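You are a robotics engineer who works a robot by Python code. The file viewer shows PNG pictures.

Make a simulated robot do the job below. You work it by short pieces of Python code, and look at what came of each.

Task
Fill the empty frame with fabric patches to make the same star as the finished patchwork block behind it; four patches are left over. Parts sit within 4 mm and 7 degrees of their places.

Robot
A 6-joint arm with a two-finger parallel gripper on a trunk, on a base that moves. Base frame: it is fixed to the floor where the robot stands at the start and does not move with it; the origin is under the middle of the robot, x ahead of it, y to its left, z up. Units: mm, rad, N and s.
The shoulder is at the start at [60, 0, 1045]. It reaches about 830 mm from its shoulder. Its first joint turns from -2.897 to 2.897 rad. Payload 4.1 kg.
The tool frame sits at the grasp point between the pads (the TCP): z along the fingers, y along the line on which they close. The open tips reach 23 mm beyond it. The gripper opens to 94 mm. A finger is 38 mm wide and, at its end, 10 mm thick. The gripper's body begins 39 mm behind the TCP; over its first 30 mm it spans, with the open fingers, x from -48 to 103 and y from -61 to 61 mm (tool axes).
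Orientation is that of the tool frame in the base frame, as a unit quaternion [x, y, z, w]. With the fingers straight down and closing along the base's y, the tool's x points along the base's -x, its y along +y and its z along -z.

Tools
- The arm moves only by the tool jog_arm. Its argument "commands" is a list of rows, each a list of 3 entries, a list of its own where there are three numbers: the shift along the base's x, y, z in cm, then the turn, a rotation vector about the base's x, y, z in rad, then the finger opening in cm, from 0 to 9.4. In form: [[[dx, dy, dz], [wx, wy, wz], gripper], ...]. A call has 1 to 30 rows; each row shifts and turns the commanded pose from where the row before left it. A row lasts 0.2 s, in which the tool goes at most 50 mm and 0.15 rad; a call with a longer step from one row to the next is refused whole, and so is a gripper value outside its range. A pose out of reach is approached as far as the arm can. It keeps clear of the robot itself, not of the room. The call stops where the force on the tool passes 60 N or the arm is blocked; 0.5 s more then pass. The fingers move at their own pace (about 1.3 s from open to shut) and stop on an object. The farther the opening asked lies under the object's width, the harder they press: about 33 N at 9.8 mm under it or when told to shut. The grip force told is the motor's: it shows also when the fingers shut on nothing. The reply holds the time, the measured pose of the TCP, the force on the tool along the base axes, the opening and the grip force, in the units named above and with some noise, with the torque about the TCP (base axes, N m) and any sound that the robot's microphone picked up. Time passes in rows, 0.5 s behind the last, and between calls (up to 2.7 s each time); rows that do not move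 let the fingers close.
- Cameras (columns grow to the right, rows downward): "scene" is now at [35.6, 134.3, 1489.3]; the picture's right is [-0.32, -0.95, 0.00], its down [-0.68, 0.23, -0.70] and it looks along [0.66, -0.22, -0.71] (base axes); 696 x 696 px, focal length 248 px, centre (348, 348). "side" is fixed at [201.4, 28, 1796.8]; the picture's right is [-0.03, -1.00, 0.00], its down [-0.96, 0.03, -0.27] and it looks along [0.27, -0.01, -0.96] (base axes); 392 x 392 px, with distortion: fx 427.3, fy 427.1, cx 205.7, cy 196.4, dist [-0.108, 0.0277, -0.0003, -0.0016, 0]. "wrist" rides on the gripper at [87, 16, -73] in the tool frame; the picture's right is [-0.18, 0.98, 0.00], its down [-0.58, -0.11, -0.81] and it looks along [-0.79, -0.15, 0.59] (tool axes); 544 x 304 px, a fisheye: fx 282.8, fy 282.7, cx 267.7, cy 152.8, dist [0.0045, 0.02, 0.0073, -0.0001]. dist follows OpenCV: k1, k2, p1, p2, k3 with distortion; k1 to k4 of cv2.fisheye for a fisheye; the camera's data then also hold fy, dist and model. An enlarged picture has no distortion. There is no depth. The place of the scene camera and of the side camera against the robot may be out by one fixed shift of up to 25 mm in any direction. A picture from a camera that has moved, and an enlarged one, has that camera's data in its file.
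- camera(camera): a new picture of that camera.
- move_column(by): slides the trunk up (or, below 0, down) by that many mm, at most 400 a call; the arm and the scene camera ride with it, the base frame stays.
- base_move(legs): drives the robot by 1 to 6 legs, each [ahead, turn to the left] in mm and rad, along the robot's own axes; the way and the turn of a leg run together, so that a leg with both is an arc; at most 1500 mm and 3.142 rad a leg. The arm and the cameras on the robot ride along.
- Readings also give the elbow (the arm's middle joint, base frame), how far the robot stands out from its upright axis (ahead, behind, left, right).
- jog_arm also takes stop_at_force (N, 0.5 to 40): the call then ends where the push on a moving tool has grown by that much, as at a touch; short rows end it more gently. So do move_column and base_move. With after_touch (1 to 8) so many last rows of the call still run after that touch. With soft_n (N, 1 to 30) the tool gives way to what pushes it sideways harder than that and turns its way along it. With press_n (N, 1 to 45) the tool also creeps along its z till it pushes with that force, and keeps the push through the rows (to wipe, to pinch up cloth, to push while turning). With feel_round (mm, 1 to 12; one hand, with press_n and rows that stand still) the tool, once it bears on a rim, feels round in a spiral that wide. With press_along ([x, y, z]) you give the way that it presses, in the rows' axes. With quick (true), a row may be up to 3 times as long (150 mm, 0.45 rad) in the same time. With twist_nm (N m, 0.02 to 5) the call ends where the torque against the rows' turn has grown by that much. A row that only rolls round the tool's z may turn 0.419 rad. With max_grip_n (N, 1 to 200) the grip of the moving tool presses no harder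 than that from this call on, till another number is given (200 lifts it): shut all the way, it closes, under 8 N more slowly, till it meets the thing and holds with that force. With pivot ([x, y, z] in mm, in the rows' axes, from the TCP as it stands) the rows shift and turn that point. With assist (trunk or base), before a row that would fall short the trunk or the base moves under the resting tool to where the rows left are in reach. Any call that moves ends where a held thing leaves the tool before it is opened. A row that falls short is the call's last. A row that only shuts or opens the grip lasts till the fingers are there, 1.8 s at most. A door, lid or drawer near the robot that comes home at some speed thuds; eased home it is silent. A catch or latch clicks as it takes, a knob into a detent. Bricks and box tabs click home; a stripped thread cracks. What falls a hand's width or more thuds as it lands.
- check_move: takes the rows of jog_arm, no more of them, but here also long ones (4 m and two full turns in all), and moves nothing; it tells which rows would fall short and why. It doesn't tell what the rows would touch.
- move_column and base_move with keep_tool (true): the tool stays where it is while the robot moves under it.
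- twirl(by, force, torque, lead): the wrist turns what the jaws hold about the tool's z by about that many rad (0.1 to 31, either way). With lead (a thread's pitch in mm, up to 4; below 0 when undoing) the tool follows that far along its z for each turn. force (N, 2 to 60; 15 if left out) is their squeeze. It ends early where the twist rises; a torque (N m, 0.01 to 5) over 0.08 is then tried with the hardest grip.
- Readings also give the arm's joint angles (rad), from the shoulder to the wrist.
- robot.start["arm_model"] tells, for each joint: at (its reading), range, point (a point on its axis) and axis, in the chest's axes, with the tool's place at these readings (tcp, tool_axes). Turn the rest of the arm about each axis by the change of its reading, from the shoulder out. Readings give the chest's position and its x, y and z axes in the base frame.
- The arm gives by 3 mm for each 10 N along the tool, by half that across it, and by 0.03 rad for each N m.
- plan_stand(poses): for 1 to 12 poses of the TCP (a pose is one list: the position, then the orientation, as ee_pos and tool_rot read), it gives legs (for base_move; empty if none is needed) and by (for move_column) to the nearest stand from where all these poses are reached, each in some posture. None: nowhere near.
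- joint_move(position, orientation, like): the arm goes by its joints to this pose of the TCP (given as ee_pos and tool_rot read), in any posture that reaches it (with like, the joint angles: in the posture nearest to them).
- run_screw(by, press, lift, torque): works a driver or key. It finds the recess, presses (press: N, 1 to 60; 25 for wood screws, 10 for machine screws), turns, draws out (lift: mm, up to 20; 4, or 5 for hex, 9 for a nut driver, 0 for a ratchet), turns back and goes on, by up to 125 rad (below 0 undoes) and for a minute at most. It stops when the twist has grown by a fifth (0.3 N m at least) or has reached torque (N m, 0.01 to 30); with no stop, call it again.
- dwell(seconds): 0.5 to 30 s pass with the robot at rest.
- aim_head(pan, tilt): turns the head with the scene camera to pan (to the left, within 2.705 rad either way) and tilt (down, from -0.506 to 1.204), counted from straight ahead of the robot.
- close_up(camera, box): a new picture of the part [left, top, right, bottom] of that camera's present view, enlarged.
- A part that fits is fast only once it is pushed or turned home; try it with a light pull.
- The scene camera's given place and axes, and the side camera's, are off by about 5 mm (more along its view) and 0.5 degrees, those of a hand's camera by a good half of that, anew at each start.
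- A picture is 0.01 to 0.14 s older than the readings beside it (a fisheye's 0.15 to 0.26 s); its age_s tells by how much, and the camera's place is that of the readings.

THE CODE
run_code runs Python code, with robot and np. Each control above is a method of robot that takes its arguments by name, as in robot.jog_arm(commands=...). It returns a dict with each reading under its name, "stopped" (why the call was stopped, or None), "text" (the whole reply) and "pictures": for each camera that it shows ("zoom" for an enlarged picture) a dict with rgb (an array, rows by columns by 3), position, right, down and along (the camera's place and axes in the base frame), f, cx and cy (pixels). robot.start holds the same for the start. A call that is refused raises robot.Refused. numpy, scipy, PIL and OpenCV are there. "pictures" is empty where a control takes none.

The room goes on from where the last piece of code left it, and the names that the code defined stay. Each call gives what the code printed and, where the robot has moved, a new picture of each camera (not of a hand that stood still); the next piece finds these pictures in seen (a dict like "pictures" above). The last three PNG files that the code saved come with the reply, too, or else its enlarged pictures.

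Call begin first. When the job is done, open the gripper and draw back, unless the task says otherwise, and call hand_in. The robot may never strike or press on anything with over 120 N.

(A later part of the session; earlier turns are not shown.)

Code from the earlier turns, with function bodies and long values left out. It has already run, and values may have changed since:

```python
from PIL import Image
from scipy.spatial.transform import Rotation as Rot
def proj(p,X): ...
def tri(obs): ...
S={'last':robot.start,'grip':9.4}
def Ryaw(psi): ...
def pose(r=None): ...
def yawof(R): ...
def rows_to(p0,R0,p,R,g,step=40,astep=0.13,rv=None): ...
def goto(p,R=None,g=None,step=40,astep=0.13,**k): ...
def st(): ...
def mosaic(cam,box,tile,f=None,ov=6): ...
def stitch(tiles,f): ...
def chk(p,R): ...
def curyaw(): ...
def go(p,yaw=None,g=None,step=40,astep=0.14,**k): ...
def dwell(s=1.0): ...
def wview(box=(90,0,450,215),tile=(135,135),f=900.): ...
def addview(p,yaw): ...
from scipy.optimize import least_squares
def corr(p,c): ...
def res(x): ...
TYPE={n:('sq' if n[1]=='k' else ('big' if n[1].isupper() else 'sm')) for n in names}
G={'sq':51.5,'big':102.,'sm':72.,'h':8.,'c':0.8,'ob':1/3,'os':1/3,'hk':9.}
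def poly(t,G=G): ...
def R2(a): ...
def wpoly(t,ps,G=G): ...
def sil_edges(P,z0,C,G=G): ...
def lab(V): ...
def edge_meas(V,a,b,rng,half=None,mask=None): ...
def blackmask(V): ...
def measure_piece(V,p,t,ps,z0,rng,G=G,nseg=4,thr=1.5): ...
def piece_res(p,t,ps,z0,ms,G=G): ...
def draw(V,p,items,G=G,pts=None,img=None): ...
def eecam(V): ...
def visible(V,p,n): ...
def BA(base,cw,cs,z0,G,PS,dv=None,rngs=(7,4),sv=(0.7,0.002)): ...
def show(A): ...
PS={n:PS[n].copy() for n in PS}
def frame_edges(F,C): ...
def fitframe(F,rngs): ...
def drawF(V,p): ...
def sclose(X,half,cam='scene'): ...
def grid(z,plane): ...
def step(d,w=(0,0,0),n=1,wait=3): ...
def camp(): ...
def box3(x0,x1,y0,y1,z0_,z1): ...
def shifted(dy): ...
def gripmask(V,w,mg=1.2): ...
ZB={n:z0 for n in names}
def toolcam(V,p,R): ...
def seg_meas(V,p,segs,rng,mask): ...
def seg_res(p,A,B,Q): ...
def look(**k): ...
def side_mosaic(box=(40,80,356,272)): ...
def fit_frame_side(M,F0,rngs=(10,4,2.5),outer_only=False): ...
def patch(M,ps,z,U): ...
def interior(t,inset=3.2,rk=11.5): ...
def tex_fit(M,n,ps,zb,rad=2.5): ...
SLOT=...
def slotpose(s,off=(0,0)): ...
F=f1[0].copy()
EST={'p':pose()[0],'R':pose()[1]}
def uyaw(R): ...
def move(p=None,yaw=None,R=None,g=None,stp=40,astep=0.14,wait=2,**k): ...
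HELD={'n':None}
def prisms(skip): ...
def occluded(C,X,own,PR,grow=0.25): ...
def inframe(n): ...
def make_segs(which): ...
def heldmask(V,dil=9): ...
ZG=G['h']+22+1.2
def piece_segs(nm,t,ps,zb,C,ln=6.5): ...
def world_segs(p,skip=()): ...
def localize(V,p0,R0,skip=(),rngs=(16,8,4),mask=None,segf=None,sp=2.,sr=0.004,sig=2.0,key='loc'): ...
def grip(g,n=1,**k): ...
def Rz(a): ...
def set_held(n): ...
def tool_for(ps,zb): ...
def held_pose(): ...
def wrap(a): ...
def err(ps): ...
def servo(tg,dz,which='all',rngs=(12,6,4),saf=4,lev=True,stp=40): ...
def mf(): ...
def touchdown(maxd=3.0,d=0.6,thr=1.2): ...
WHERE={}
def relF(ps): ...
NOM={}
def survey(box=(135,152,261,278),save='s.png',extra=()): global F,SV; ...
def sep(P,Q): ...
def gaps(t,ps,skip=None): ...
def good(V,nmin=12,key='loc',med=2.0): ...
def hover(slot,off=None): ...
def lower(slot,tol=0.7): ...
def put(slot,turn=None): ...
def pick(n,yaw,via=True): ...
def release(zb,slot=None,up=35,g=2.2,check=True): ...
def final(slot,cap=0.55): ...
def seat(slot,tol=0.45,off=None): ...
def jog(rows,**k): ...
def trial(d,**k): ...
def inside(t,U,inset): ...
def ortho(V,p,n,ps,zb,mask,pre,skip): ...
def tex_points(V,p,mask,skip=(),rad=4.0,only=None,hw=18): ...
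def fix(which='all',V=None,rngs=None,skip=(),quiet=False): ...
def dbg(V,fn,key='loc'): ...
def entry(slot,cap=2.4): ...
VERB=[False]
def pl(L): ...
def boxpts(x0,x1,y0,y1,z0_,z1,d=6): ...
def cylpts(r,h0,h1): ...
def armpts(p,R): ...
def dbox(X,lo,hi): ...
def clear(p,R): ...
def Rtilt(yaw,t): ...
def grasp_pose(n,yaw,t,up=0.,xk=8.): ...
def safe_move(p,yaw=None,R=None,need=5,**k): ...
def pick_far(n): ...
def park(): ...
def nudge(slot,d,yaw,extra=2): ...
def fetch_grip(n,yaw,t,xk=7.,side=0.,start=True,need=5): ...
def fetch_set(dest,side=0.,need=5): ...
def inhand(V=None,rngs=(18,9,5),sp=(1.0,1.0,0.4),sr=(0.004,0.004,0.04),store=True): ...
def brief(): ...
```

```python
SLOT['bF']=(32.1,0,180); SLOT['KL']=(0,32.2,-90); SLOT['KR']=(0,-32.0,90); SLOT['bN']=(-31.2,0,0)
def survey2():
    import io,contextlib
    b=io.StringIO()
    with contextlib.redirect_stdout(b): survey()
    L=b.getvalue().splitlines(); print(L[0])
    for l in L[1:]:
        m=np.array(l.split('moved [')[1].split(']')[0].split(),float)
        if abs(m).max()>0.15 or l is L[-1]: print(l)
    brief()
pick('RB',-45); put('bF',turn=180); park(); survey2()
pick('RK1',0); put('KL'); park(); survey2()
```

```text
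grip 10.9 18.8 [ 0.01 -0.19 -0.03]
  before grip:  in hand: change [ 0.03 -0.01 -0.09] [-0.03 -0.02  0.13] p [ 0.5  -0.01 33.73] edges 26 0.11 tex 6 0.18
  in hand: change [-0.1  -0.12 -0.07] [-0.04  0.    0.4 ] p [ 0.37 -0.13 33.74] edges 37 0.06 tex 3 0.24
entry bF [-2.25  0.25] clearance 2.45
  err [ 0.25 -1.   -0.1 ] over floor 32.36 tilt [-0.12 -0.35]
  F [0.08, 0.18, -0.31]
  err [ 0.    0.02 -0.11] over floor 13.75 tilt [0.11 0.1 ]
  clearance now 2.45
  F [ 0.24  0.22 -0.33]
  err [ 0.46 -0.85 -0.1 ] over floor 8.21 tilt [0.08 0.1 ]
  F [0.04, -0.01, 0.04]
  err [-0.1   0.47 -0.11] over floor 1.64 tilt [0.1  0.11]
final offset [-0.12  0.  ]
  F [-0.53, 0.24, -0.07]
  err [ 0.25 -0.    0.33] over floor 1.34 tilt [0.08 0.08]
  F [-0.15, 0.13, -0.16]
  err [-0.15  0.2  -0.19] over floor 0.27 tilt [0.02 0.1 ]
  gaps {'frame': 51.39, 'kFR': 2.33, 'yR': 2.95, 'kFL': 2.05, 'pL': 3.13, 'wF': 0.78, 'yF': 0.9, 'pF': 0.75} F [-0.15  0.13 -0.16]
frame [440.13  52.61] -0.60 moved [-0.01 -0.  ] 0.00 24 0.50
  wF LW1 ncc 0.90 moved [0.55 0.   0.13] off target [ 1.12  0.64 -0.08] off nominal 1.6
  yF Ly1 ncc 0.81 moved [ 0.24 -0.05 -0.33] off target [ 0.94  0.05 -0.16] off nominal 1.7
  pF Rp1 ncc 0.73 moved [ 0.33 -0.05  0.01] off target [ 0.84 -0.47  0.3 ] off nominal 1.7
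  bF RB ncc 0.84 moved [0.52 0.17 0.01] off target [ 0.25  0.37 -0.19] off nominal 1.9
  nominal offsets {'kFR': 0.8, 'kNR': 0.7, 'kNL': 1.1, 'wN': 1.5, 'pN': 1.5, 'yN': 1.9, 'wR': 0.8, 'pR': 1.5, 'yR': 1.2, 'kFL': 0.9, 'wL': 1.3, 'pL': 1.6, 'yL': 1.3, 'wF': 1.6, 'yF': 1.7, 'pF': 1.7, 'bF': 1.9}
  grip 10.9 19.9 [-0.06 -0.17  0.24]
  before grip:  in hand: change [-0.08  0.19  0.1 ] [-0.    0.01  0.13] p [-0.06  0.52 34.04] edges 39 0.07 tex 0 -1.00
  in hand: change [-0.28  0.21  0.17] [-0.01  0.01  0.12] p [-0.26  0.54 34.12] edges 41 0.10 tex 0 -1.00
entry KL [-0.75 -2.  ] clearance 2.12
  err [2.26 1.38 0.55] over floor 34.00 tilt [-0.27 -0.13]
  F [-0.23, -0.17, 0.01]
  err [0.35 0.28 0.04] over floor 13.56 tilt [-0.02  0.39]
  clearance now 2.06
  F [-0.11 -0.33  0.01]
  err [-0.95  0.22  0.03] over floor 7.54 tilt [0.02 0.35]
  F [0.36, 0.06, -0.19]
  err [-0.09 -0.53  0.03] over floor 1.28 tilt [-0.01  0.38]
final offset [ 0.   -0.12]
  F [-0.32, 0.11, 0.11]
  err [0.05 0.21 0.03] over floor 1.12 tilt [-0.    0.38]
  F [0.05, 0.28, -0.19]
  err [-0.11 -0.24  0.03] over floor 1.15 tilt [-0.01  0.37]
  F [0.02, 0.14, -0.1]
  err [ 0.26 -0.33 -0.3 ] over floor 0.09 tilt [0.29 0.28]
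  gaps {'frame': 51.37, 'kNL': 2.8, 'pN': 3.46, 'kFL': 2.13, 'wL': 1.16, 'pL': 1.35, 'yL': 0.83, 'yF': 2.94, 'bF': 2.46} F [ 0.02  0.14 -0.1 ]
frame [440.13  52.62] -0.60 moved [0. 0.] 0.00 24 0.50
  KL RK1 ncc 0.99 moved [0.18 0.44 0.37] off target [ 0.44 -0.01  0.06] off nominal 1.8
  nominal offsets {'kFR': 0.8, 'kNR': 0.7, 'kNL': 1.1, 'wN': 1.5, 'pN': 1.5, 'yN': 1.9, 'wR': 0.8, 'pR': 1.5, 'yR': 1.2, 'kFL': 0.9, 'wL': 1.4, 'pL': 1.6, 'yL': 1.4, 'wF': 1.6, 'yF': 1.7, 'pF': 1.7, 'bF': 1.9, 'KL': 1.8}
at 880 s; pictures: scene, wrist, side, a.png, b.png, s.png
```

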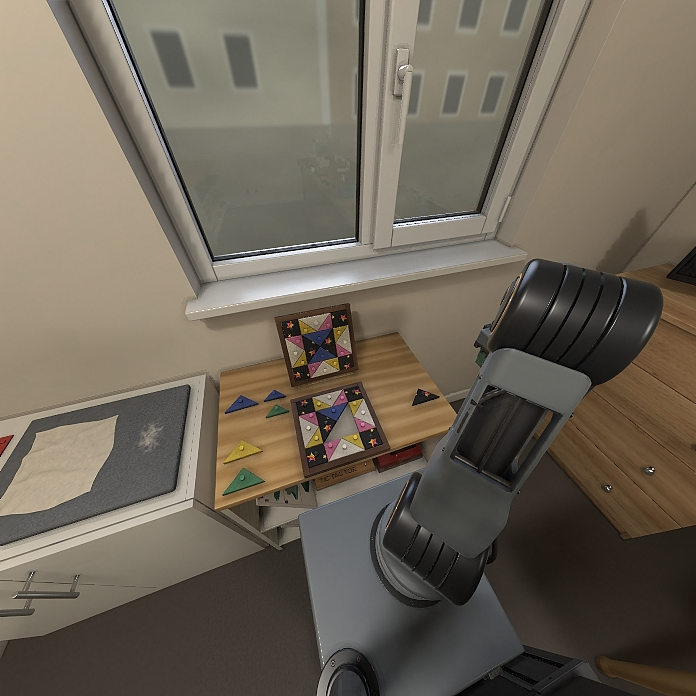

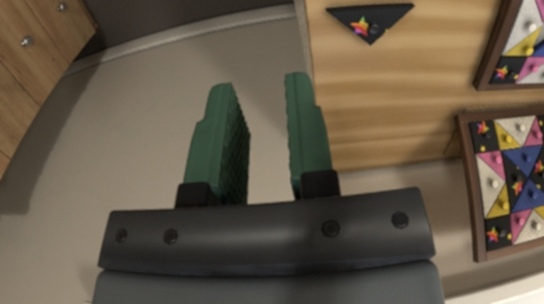

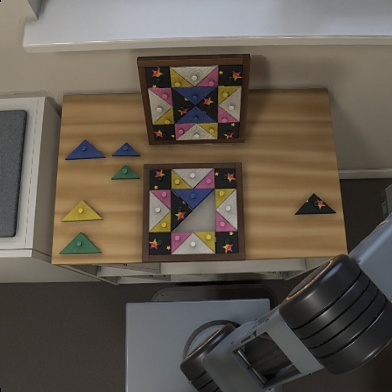

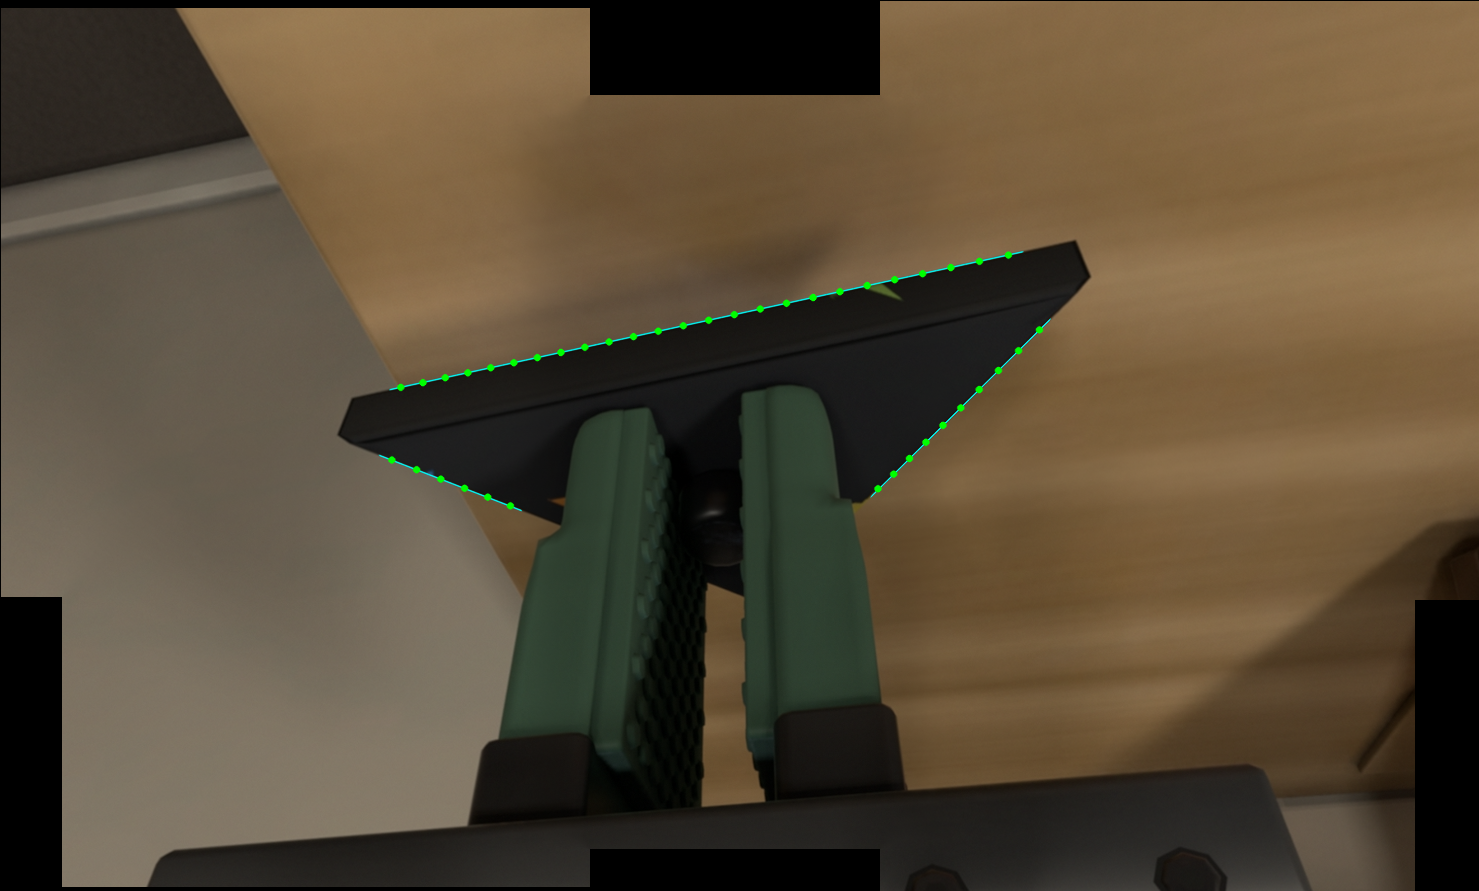

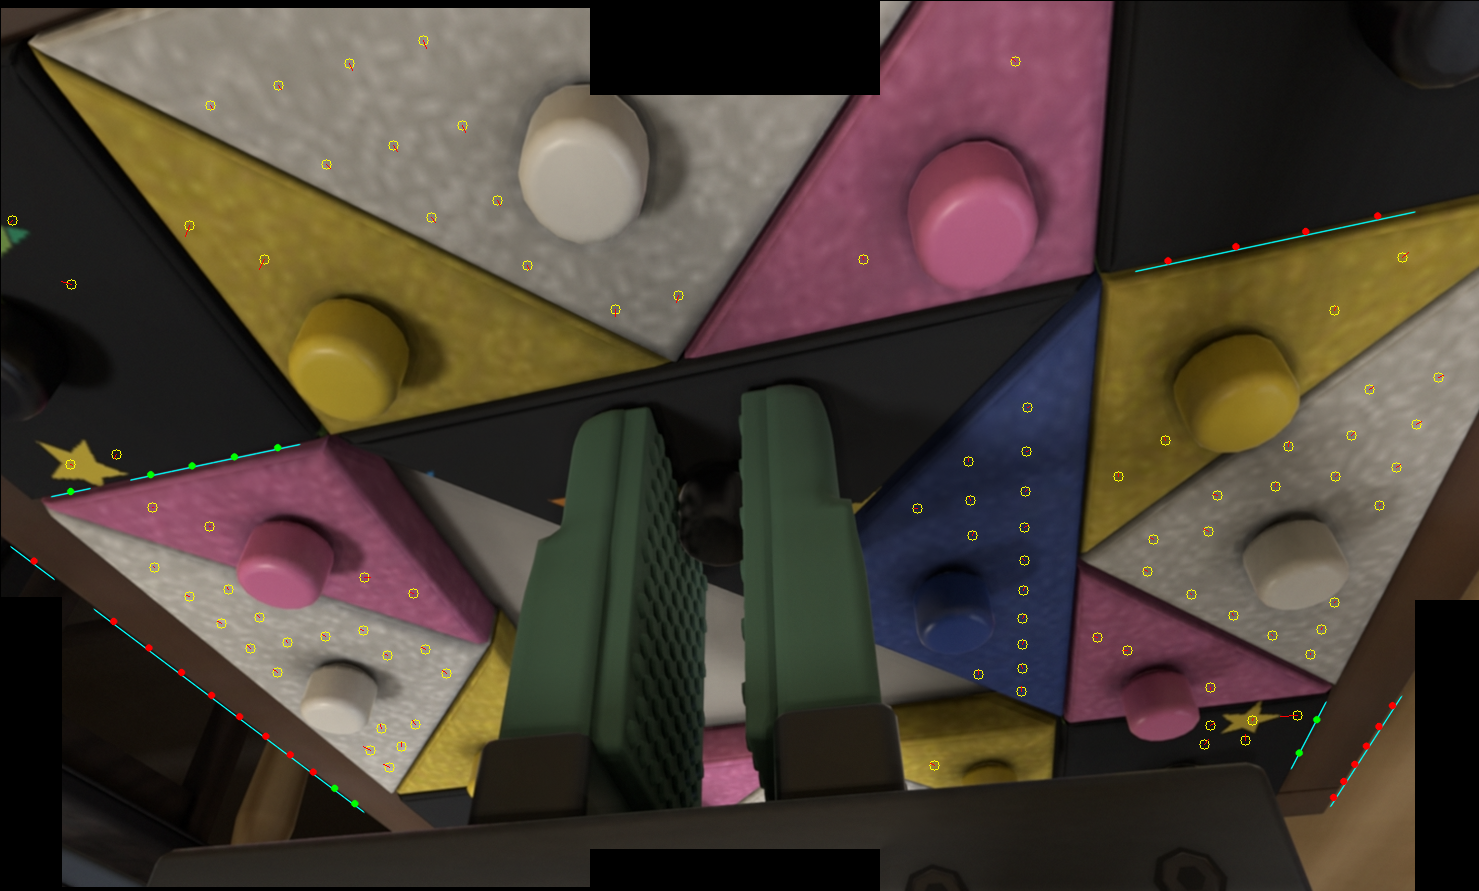

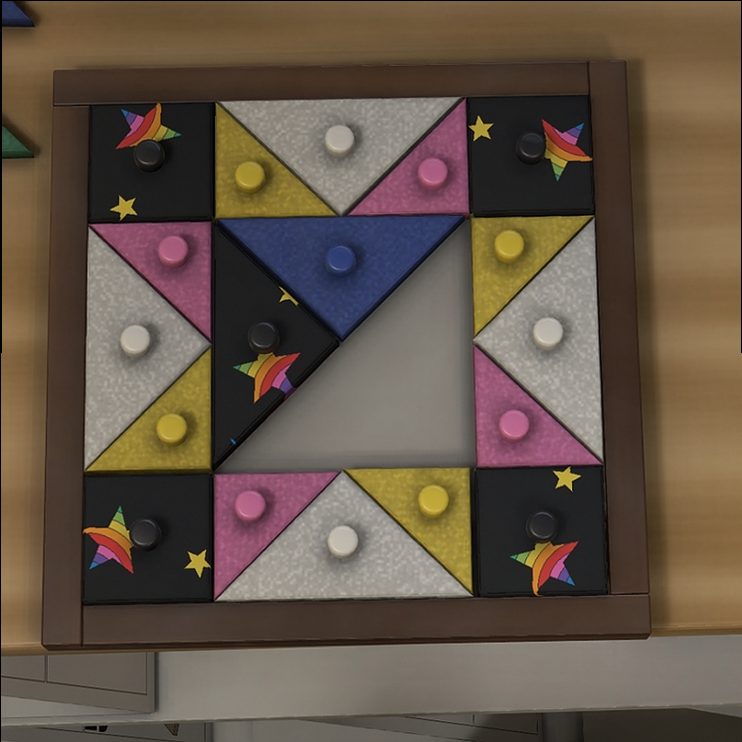

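```python
SLOT['KR']=(0.6,-32.0,90)
pick('RK2',0); put('KR'); park(); survey2()
move([450,-50,950],0,wait=0); move([520,280,920],0,wait=0)
pick('LB',0)
move(EST['p']+[-90,0,0],wait=0)
S['turn']=None; V,e=hover('bN'); print({k:round(float(v),2) for k,v in gaps('big',held_pose()[0]).items()})
```

```text
grip 11.1 19.4 [ 0.11 -0.08  0.21]
  before grip:  in hand: change [-0.04 -0.01  0.05] [-0.    0.   -0.08] p [-0.2   0.74 34.3 ] edges 40 0.04 tex 0 -1.00
  in hand: change [-0.2  -0.17  0.06] [-0.02  0.01  0.02] p [-0.36  0.57 34.32] edges 41 0.06 tex 1 0.20
entry KR [-0.75  1.75] clearance 2.11
  err [-0.8  -1.34  0.23] over floor 32.83 tilt [0.11 0.09]
  F [0.2, -0.03, -0.22]
  err [ 0.27 -0.48  0.23] over floor 14.14 tilt [0.13 0.12]
  clearance now 1.63
  F [-0.19 -0.07 -0.24]
  err [ 1.25 -0.63  0.23] over floor 7.55 tilt [0.13 0.12]
  F [0.06, -0.05, -0.35]
  err [-0.24  0.33 -0.28] over floor 1.54 tilt [0.13 0.13]
final offset [0.   0.25]
  F [0.04, -0.19, 0.05]
  err [-0.25  0.39 -0.31] over floor 1.46 tilt [0.1  0.16]
  F [0.31, 1.04, 0.09]
  err [0.05 0.05 0.22] over floor -0.18 tilt [0.08 0.15]
  gaps {'frame': 51.5, 'kFR': 1.56, 'kNR': 3.12, 'yN': 4.22, 'wR': 0.66, 'pR': 0.69, 'yR': 1.16, 'pF': 2.51, 'bF': 2.44, 'KL': 2.91} F [0.31 1.04 0.09]
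frame [440.14  52.61] -0.60 moved [ 0. -0.] -0.00 24 0.51
  wR RW1 ncc 0.91 moved [-0.02 -0.27  0.28] off target [-0.5  -0.59  0.29] off nominal 1.1
  pR Rp3 ncc 0.93 moved [-0.   -0.24  0.13] off target [-0.76 -0.57  0.17] off nominal 1.7
  KR RK2 ncc 0.99 moved [-0.36 -0.27  0.08] off target [-0.31  0.03  0.3 ] off nominal 1.5
  nominal offsets {'kFR': 0.8, 'kNR': 0.7, 'kNL': 1.2, 'wN': 1.5, 'pN': 1.5, 'yN': 1.9, 'wR': 1.1, 'pR': 1.7, 'yR': 1.3, 'kFL': 0.9, 'wL': 1.4, 'pL': 1.6, 'yL': 1.4, 'wF': 1.6, 'yF': 1.6, 'pF': 1.7, 'bF': 1.9, 'KL': 1.8, 'KR': 1.5}
  grip 11.1 16.4 [0.11 0.05 0.06]
  before grip:  in hand: change [ 0.13  0.07 -0.13] [-0.1  -0.05  0.1 ] p [ 0.23  0.31 33.95] edges 41 0.36 tex 5 0.47
  in hand: change [-0.36  0.18 -0.24] [-0.02  0.01  0.17] p [-0.26  0.43 33.84] edges 41 0.13 tex 5 0.12
entry bN [1.   0.25] clearance 1.85
  err [ 0.02 -0.04 -0.1 ] over floor 32.44 tilt [-0.14  0.26]
  F [0.03, 0.1, -0.16]
  err [ 0.16 -0.35 -0.06] over floor 14.39 tilt [0.41 0.04]
{'frame': 53.3, 'kNR': 2.22, 'kNL': 2.68, 'wN': 3.05, 'pN': 3.03, 'yN': 2.01, 'pR': 2.86, 'yL': 3.09, 'bF': 2.22, 'KL': 1.97, 'KR': 1.54}
at 927 s; pictures: scene, wrist, side, s.png, a.png, b.png
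```

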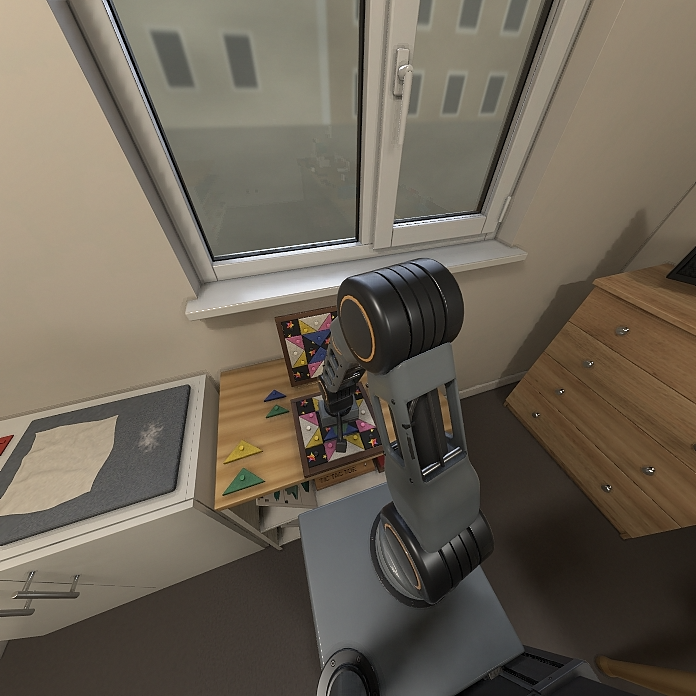

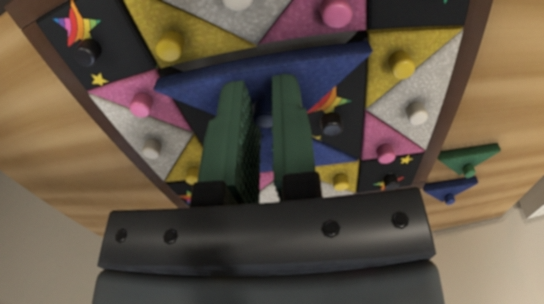

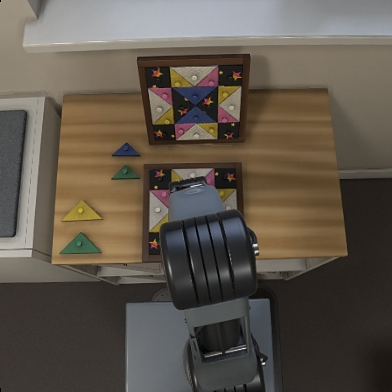

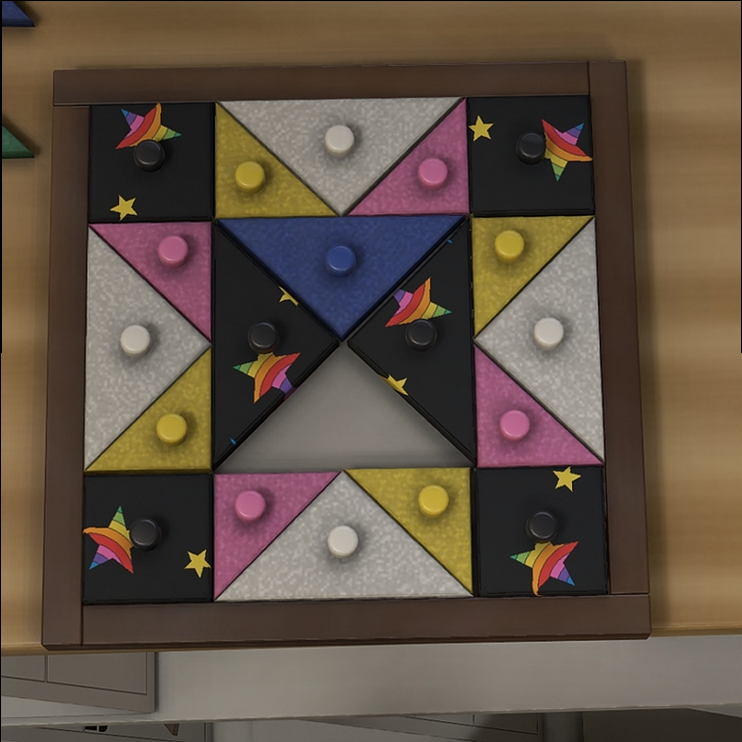

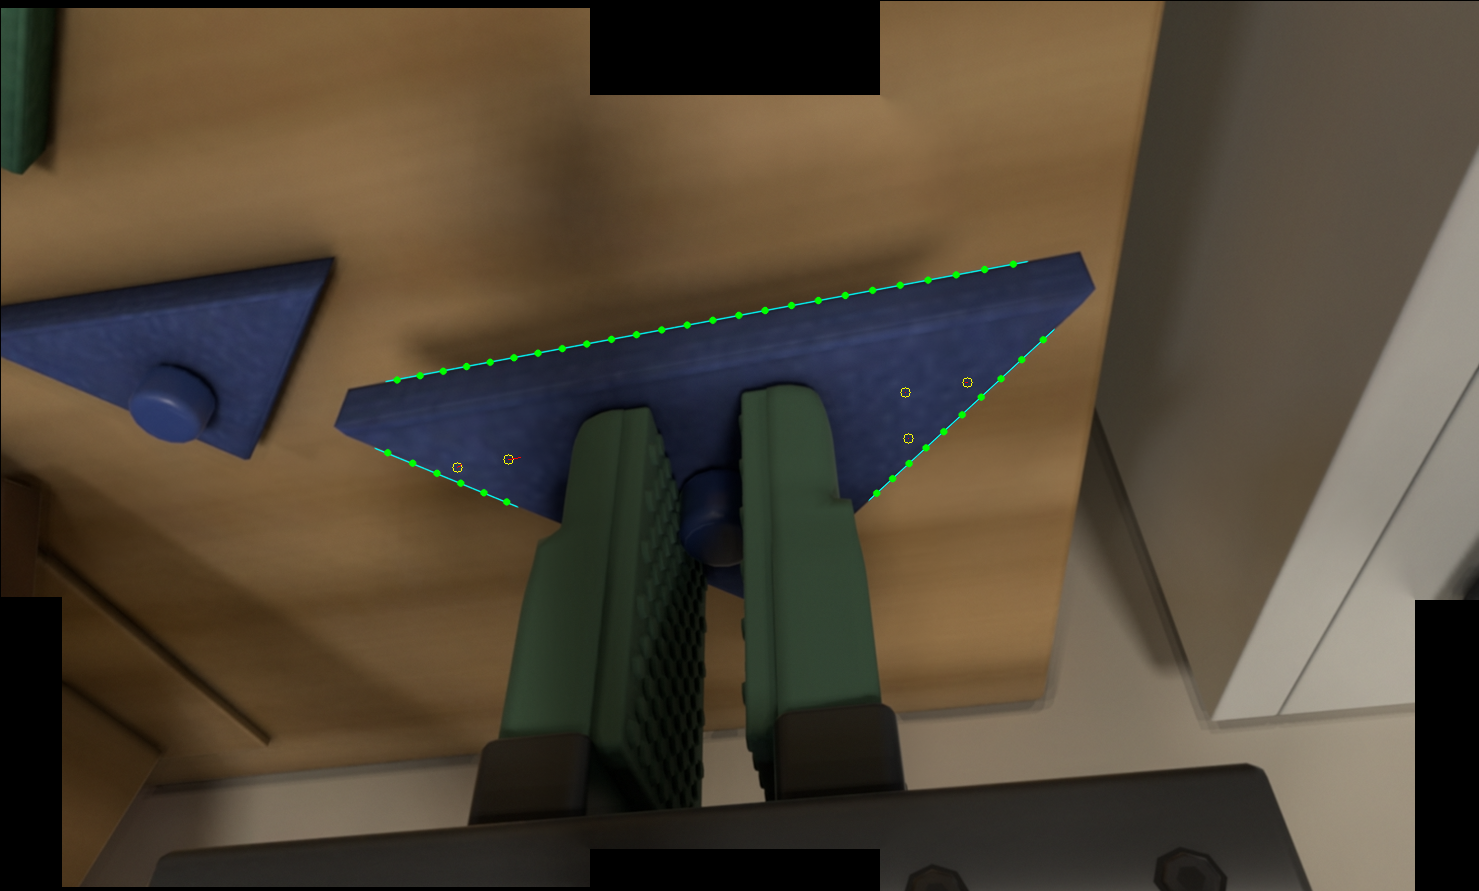

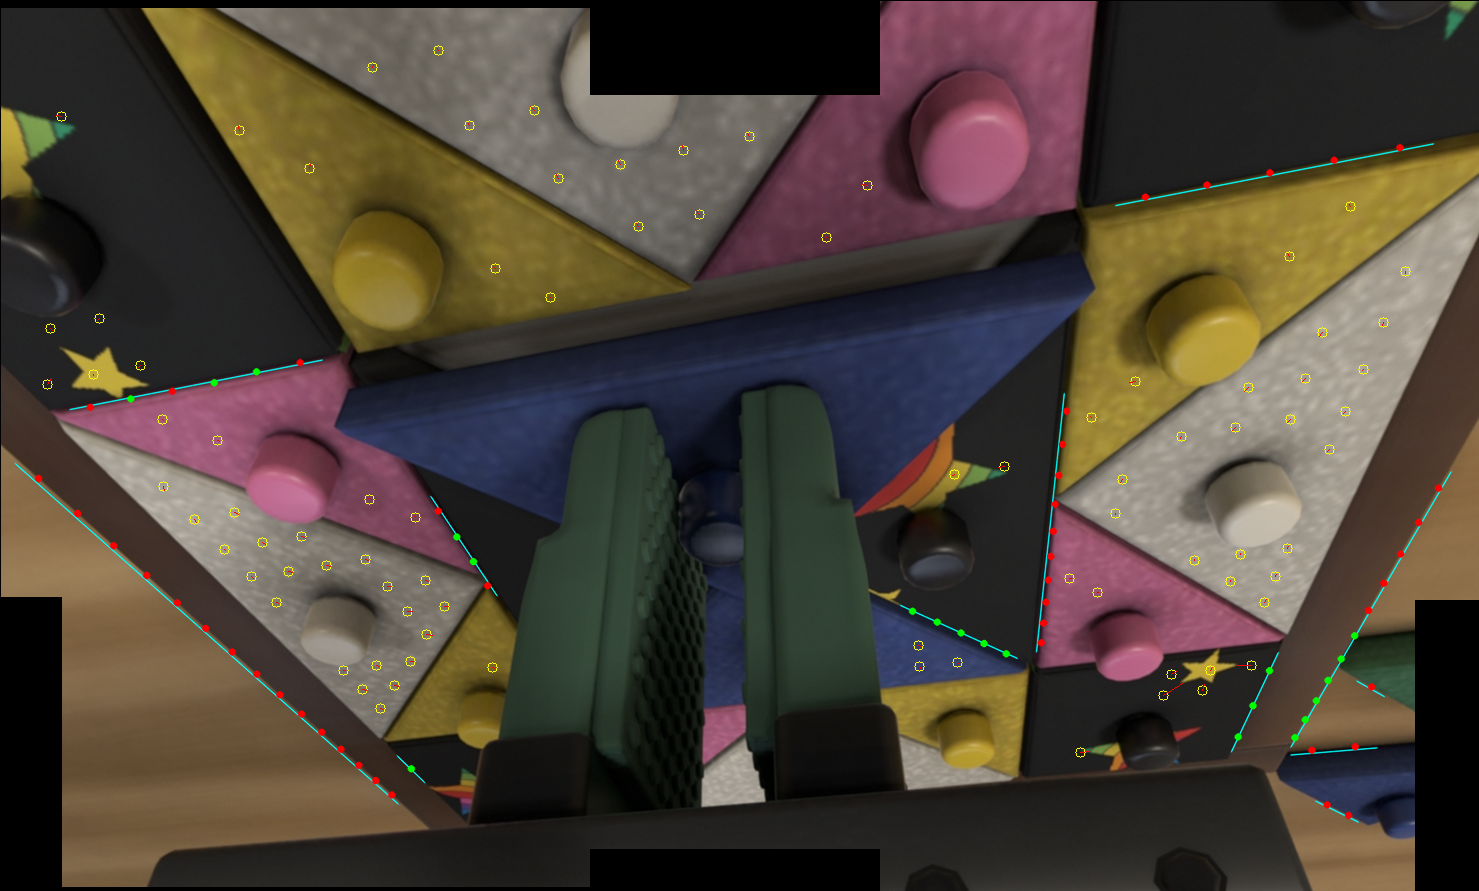

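```python
SLOT['bN']=(-30.7,0.1,0); S['off']=np.array([0.5,0.15])
lower('bN'); seat('bN'); grip(9.4,1) if False else None
park(); survey()
```

```text
clearance now 1.54
  F [0.21 0.2  0.23]
  err [ 0.63 -1.59 -0.06] over floor 7.10 tilt [0.42 0.05]
  F [0.08, -0.12, -0.08]
  err [-0.12  0.08 -0.06] over floor 1.71 tilt [0.41 0.05]
final offset [0. 0.]
  F [-0.09, -0.09, -0.44]
  err [ 0.25  0.24 -0.05] over floor 0.61 tilt [0.41 0.05]
  F [0.02, 0.01, 0.47]
  err [-0.13 -0.49 -0.07] over floor -0.23 tilt [0.4  0.09]
  gaps {'frame': 52.5, 'kNR': 1.42, 'kNL': 2.97, 'wN': 2.26, 'pN': 2.24, 'yN': 1.22, 'pR': 2.57, 'yL': 3.39, 'bF': 2.99, 'KL': 2.72, 'KR': 1.88} F [0.02 0.01 0.47]
frame [440.14  52.61] -0.60 moved [-0. -0.] -0.00 24 0.50
  kFR Rk1 ncc 0.99 moved [-0.   -0.   -0.01] off target [ 0.42 -0.26  0.08] off nominal 0.8
  kNR Rk2 ncc 0.99 moved [0. 0. 0.] off target [-0.43  0.45  0.11] off nominal 0.7
  kNL Lk2 ncc 0.99 moved [ 0. -0.  0.] off target [-0.51  0.7  -0.02] off nominal 1.2
  wN RW2 ncc 0.98 moved [ 0. -0.  0.] off target [-1.03  0.69 -0.02] off nominal 1.5
  pN Rp4 ncc 0.97 moved [ 0.  0. -0.] off target [-0.79  0.1  -0.06] off nominal 1.5
  yN Ly3 ncc 0.97 moved [-0.01 -0.    0.02] off target [-0.08  2.03 -0.41] off nominal 1.9
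  wR RW1 ncc 0.91 moved [ 0.    0.   -0.01] off target [-0.49 -0.58  0.28] off nominal 1.0
  pR Rp3 ncc 0.93 moved [-0.   -0.    0.02] off target [-0.76 -0.57  0.2 ] off nominal 1.7
  yR Ly2 ncc 0.95 moved [ 0.  0. -0.] off target [-0.37 -0.59  0.08] off nominal 1.3
  kFL Lk1 ncc 0.98 moved [0.   0.   0.02] off target [0.5  0.36 0.2 ] off nominal 0.9
  wL LW2 ncc 0.95 moved [-0.  0.  0.] off target [-0.38  0.99 -0.03] off nominal 1.4
  pL Rp2 ncc 0.89 moved [-0.01 -0.01 -0.  ] off target [0.02 0.9  0.1 ] off nominal 1.6
  yL Ry ncc 0.87 moved [-0.    0.01 -0.03] off target [ 0.69  0.68 -0.1 ] off nominal 1.4
  wF LW1 ncc 0.90 moved [0. 0. 0.] off target [ 1.11  0.65 -0.07] off nominal 1.6
  yF Ly1 ncc 0.82 moved [-0.01 -0.    0.01] off target [ 0.93  0.05 -0.13] off nominal 1.6
  pF Rp1 ncc 0.74 moved [ 0.   -0.01  0.  ] off target [ 0.83 -0.46  0.29] off nominal 1.7
  bF RB ncc 0.84 moved [0.01 0.   0.  ] off target [ 0.25  0.38 -0.17] off nominal 1.9
  KL RK1 ncc 0.99 moved [0.   0.   0.01] off target [ 0.43 -0.    0.07] off nominal 1.8
  KR RK2 ncc 0.99 moved [-0.    0.    0.01] off target [-0.31  0.04  0.32] off nominal 1.5
  bN LB ncc 0.93 moved [-0.1   0.04  0.2 ] off target [-0.23 -0.45  0.13] off nominal 0.6
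at 938 s; pictures: scene, wrist, side, b.png, s.png
```

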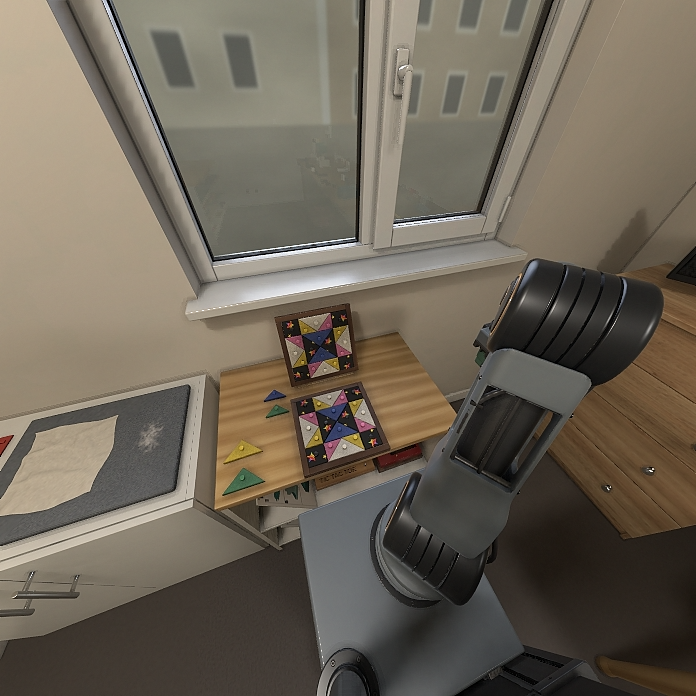

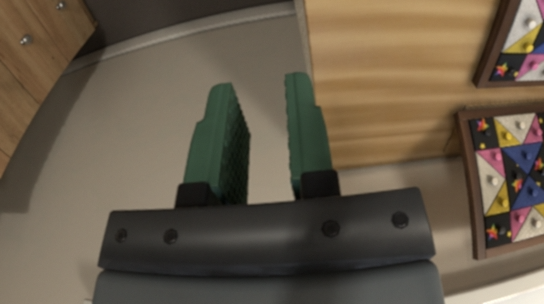

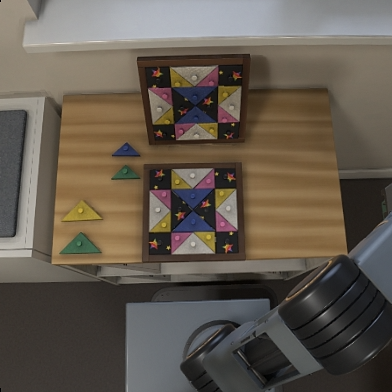

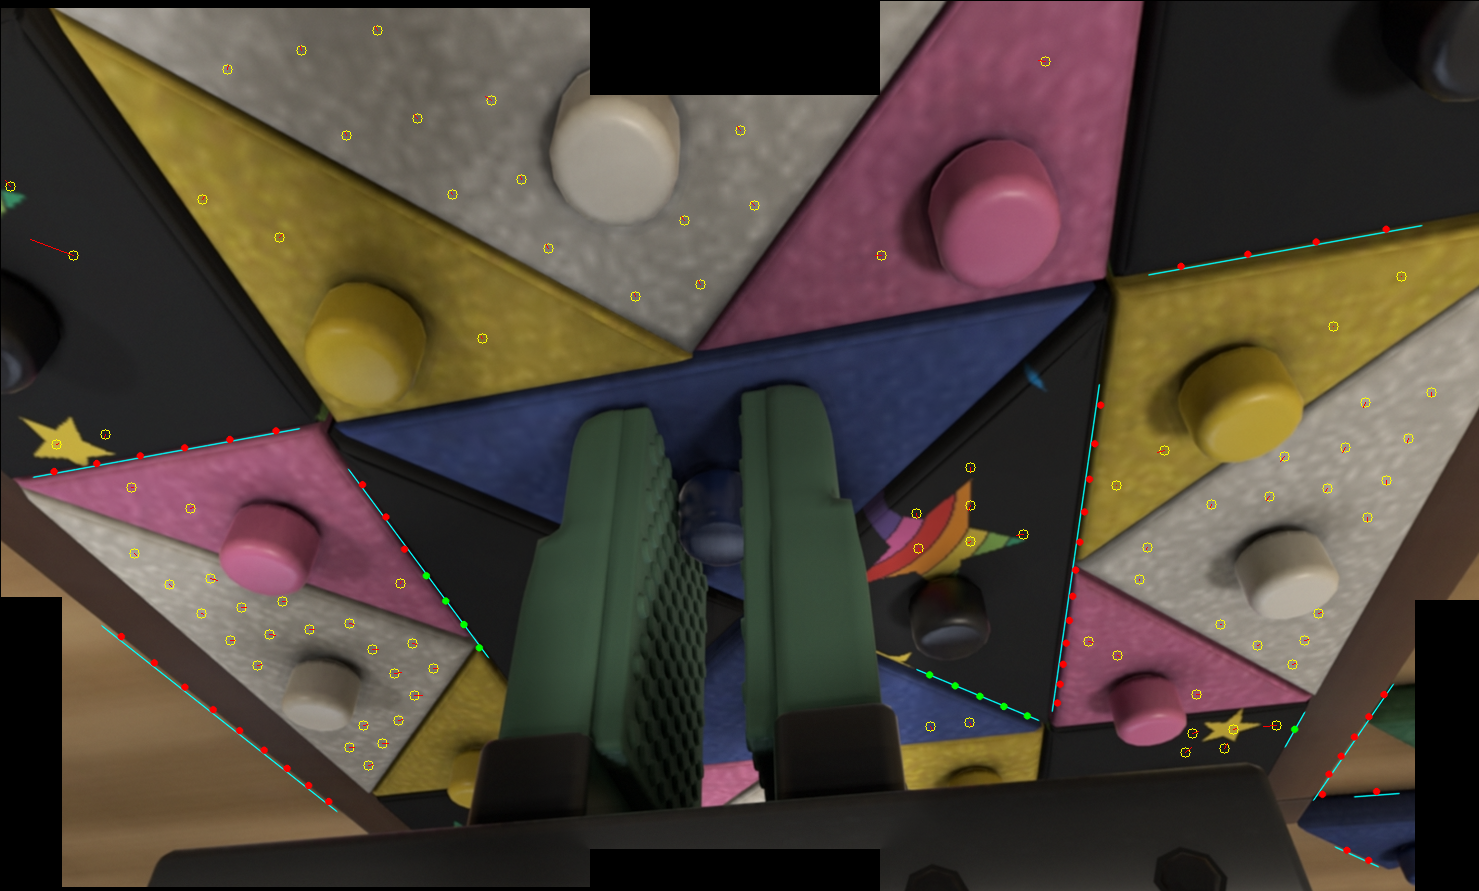

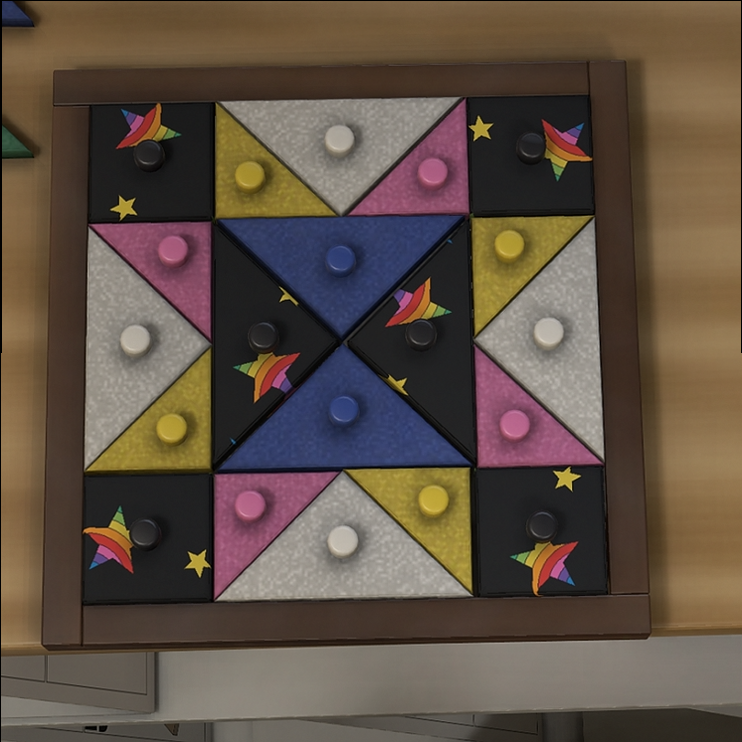

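```python
for p_,y_ in (([400,53,905],0),([470,53,905],-150)):
    move(p_,y_,g=9.4,wait=8); V=fix(quiet=True); L=V['loc']; out={}
    for s,n in WHERE.items():
        o=[tri([(L['cam'],t[2]),(SV,proj(SV,t[1])[0])])[0][2]-F[5]-G['h'] for t in L['TP'] if t[0]==n]
        if o: out[s]=(round(float(np.median(o)),1),len(o))
    print(out)
Image.fromarray(V['rgb']).save('a.png')
move([440,0,960],-60,wait=0); park()
r=robot.base_move(legs=[[-48,0]]); S['last']=r; print(r['stopped']); dwell(3.0); st()
survey(box=(40,80,356,272),save='s2.png',extra=['LY','LG','Lb_s','Lg_s'])
c=stitch(mosaic('side',[125,45,265,270],(80,80)),1900.); Image.fromarray(c['rgb']).save('c.png')
```

```text
{'kNR': (-0.1, 7), 'yN': (0.1, 3), 'wR': (0.1, 21), 'pR': (0.0, 4), 'yR': (0.1, 2), 'wL': (0.1, 14), 'pL': (0.0, 2), 'yL': (0.3, 4), 'yF': (0.1, 2), 'pF': (0.2, 2), 'bF': (0.0, 21), 'KL': (-0.1, 10), 'KR': (0.1, 9), 'bN': (0.1, 24)}
{'kFR': (0.0, 10), 'kNL': (0.0, 5), 'wN': (0.0, 16), 'pN': (0.2, 2), 'yN': (-0.0, 2), 'wR': (-0.0, 14), 'pR': (-0.0, 2), 'yR': (-0.1, 4), 'wL': (0.1, 21), 'pL': (0.0, 2), 'yL': (0.0, 3), 'pF': (-0.1, 3), 'bF': (0.1, 22), 'KL': (0.1, 9), 'KR': (-0.1, 11), 'bN': (-0.0, 22)}
None
t 957.3 p [ 332.3 -351.9 1002.9] yaw 0.0 z [-0.004, 0.006, -1.0] F [0.2, 0.4, 0.5] w 94.1 gf 0.0 q [0.913, 0.346, 0.0, 1.778, 0.0, 1.023, -0.911]
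frame [440.02  52.57] -0.62 moved [-0.12 -0.04] -0.02 24 0.50
  kFR Rk1 ncc 0.99 moved [-0.08 -0.08  0.04] off target [ 0.48 -0.27  0.13] off nominal 0.8
  kNR Rk2 ncc 0.99 moved [ 0.05  0.01 -0.05] off target [-0.24  0.49  0.07] off nominal 0.5
  kNL Lk2 ncc 0.99 moved [ 0.08  0.05 -0.  ] off target [-0.35  0.77 -0.01] off nominal 1.1
  wN RW2 ncc 0.98 moved [ 0.06  0.06 -0.  ] off target [-0.86  0.76 -0.01] off nominal 1.4
  pN Rp4 ncc 0.97 moved [0.05 0.07 0.  ] off target [-0.63  0.19 -0.04] off nominal 1.4
  yN Ly3 ncc 0.97 moved [ 0.05 -0.    0.01] off target [ 0.09  2.05 -0.38] off nominal 1.8
  wR RW1 ncc 0.92 moved [-0.04 -0.06 -0.05] off target [-0.39 -0.6   0.26] off nominal 1.0
  pR Rp3 ncc 0.93 moved [ 0.03  0.03 -0.06] off target [-0.6  -0.51  0.15] off nominal 1.5
  yR Ly2 ncc 0.94 moved [-0.04 -0.08 -0.03] off target [-0.27 -0.61  0.07] off nominal 1.3
  kFL Lk1 ncc 0.98 moved [-0.14 -0.06 -0.12] off target [0.46 0.37 0.1 ] off nominal 0.9
  wL LW2 ncc 0.96 moved [-0.07 -0.01 -0.07] off target [-0.37  1.02 -0.09] off nominal 1.4
  pL Rp2 ncc 0.90 moved [-0.08 -0.02  0.1 ] off target [0.04 0.93 0.22] off nominal 1.6
  yL Ry ncc 0.86 moved [ 0.02  0.04 -0.01] off target [ 0.8   0.76 -0.1 ] off nominal 1.5
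  wF LW1 ncc 0.91 moved [-0.11 -0.11  0.08] off target [1.11 0.6  0.03] off nominal 1.6
  yF Ly1 ncc 0.83 moved [-0.09 -0.08 -0.03] off target [ 0.94  0.03 -0.14] off nominal 1.7
  pF Rp1 ncc 0.74 moved [-0.05 -0.03 -0.09] off target [ 0.91 -0.43  0.21] off nominal 1.8
  bF RB ncc 0.84 moved [-0.07 -0.08  0.05] off target [ 0.29  0.35 -0.1 ] off nominal 2.0
  KL RK1 ncc 0.99 moved [-0.06 -0.04 -0.2 ] off target [ 0.48  0.01 -0.11] off nominal 1.8
  KR RK2 ncc 0.99 moved [-0.03 -0.03 -0.08] off target [-0.21  0.05  0.26] off nominal 1.5
  bN LB ncc 0.94 moved [ 0.01  0.04 -0.02] off target [-0.1  -0.38  0.13] off nominal 0.4
  LY ncc 1.00 moved [0. 0. 0.]
  LG ncc 0.99 moved [-0.    0.   -0.01]
  Lb_s ncc 0.96 moved [-0.02  0.01 -0.03]
  Lg_s ncc 0.99 moved [ 0.01 -0.01  0.01]
at 957 s; pictures: scene, wrist, side, a.png, s2.png, c.png
```

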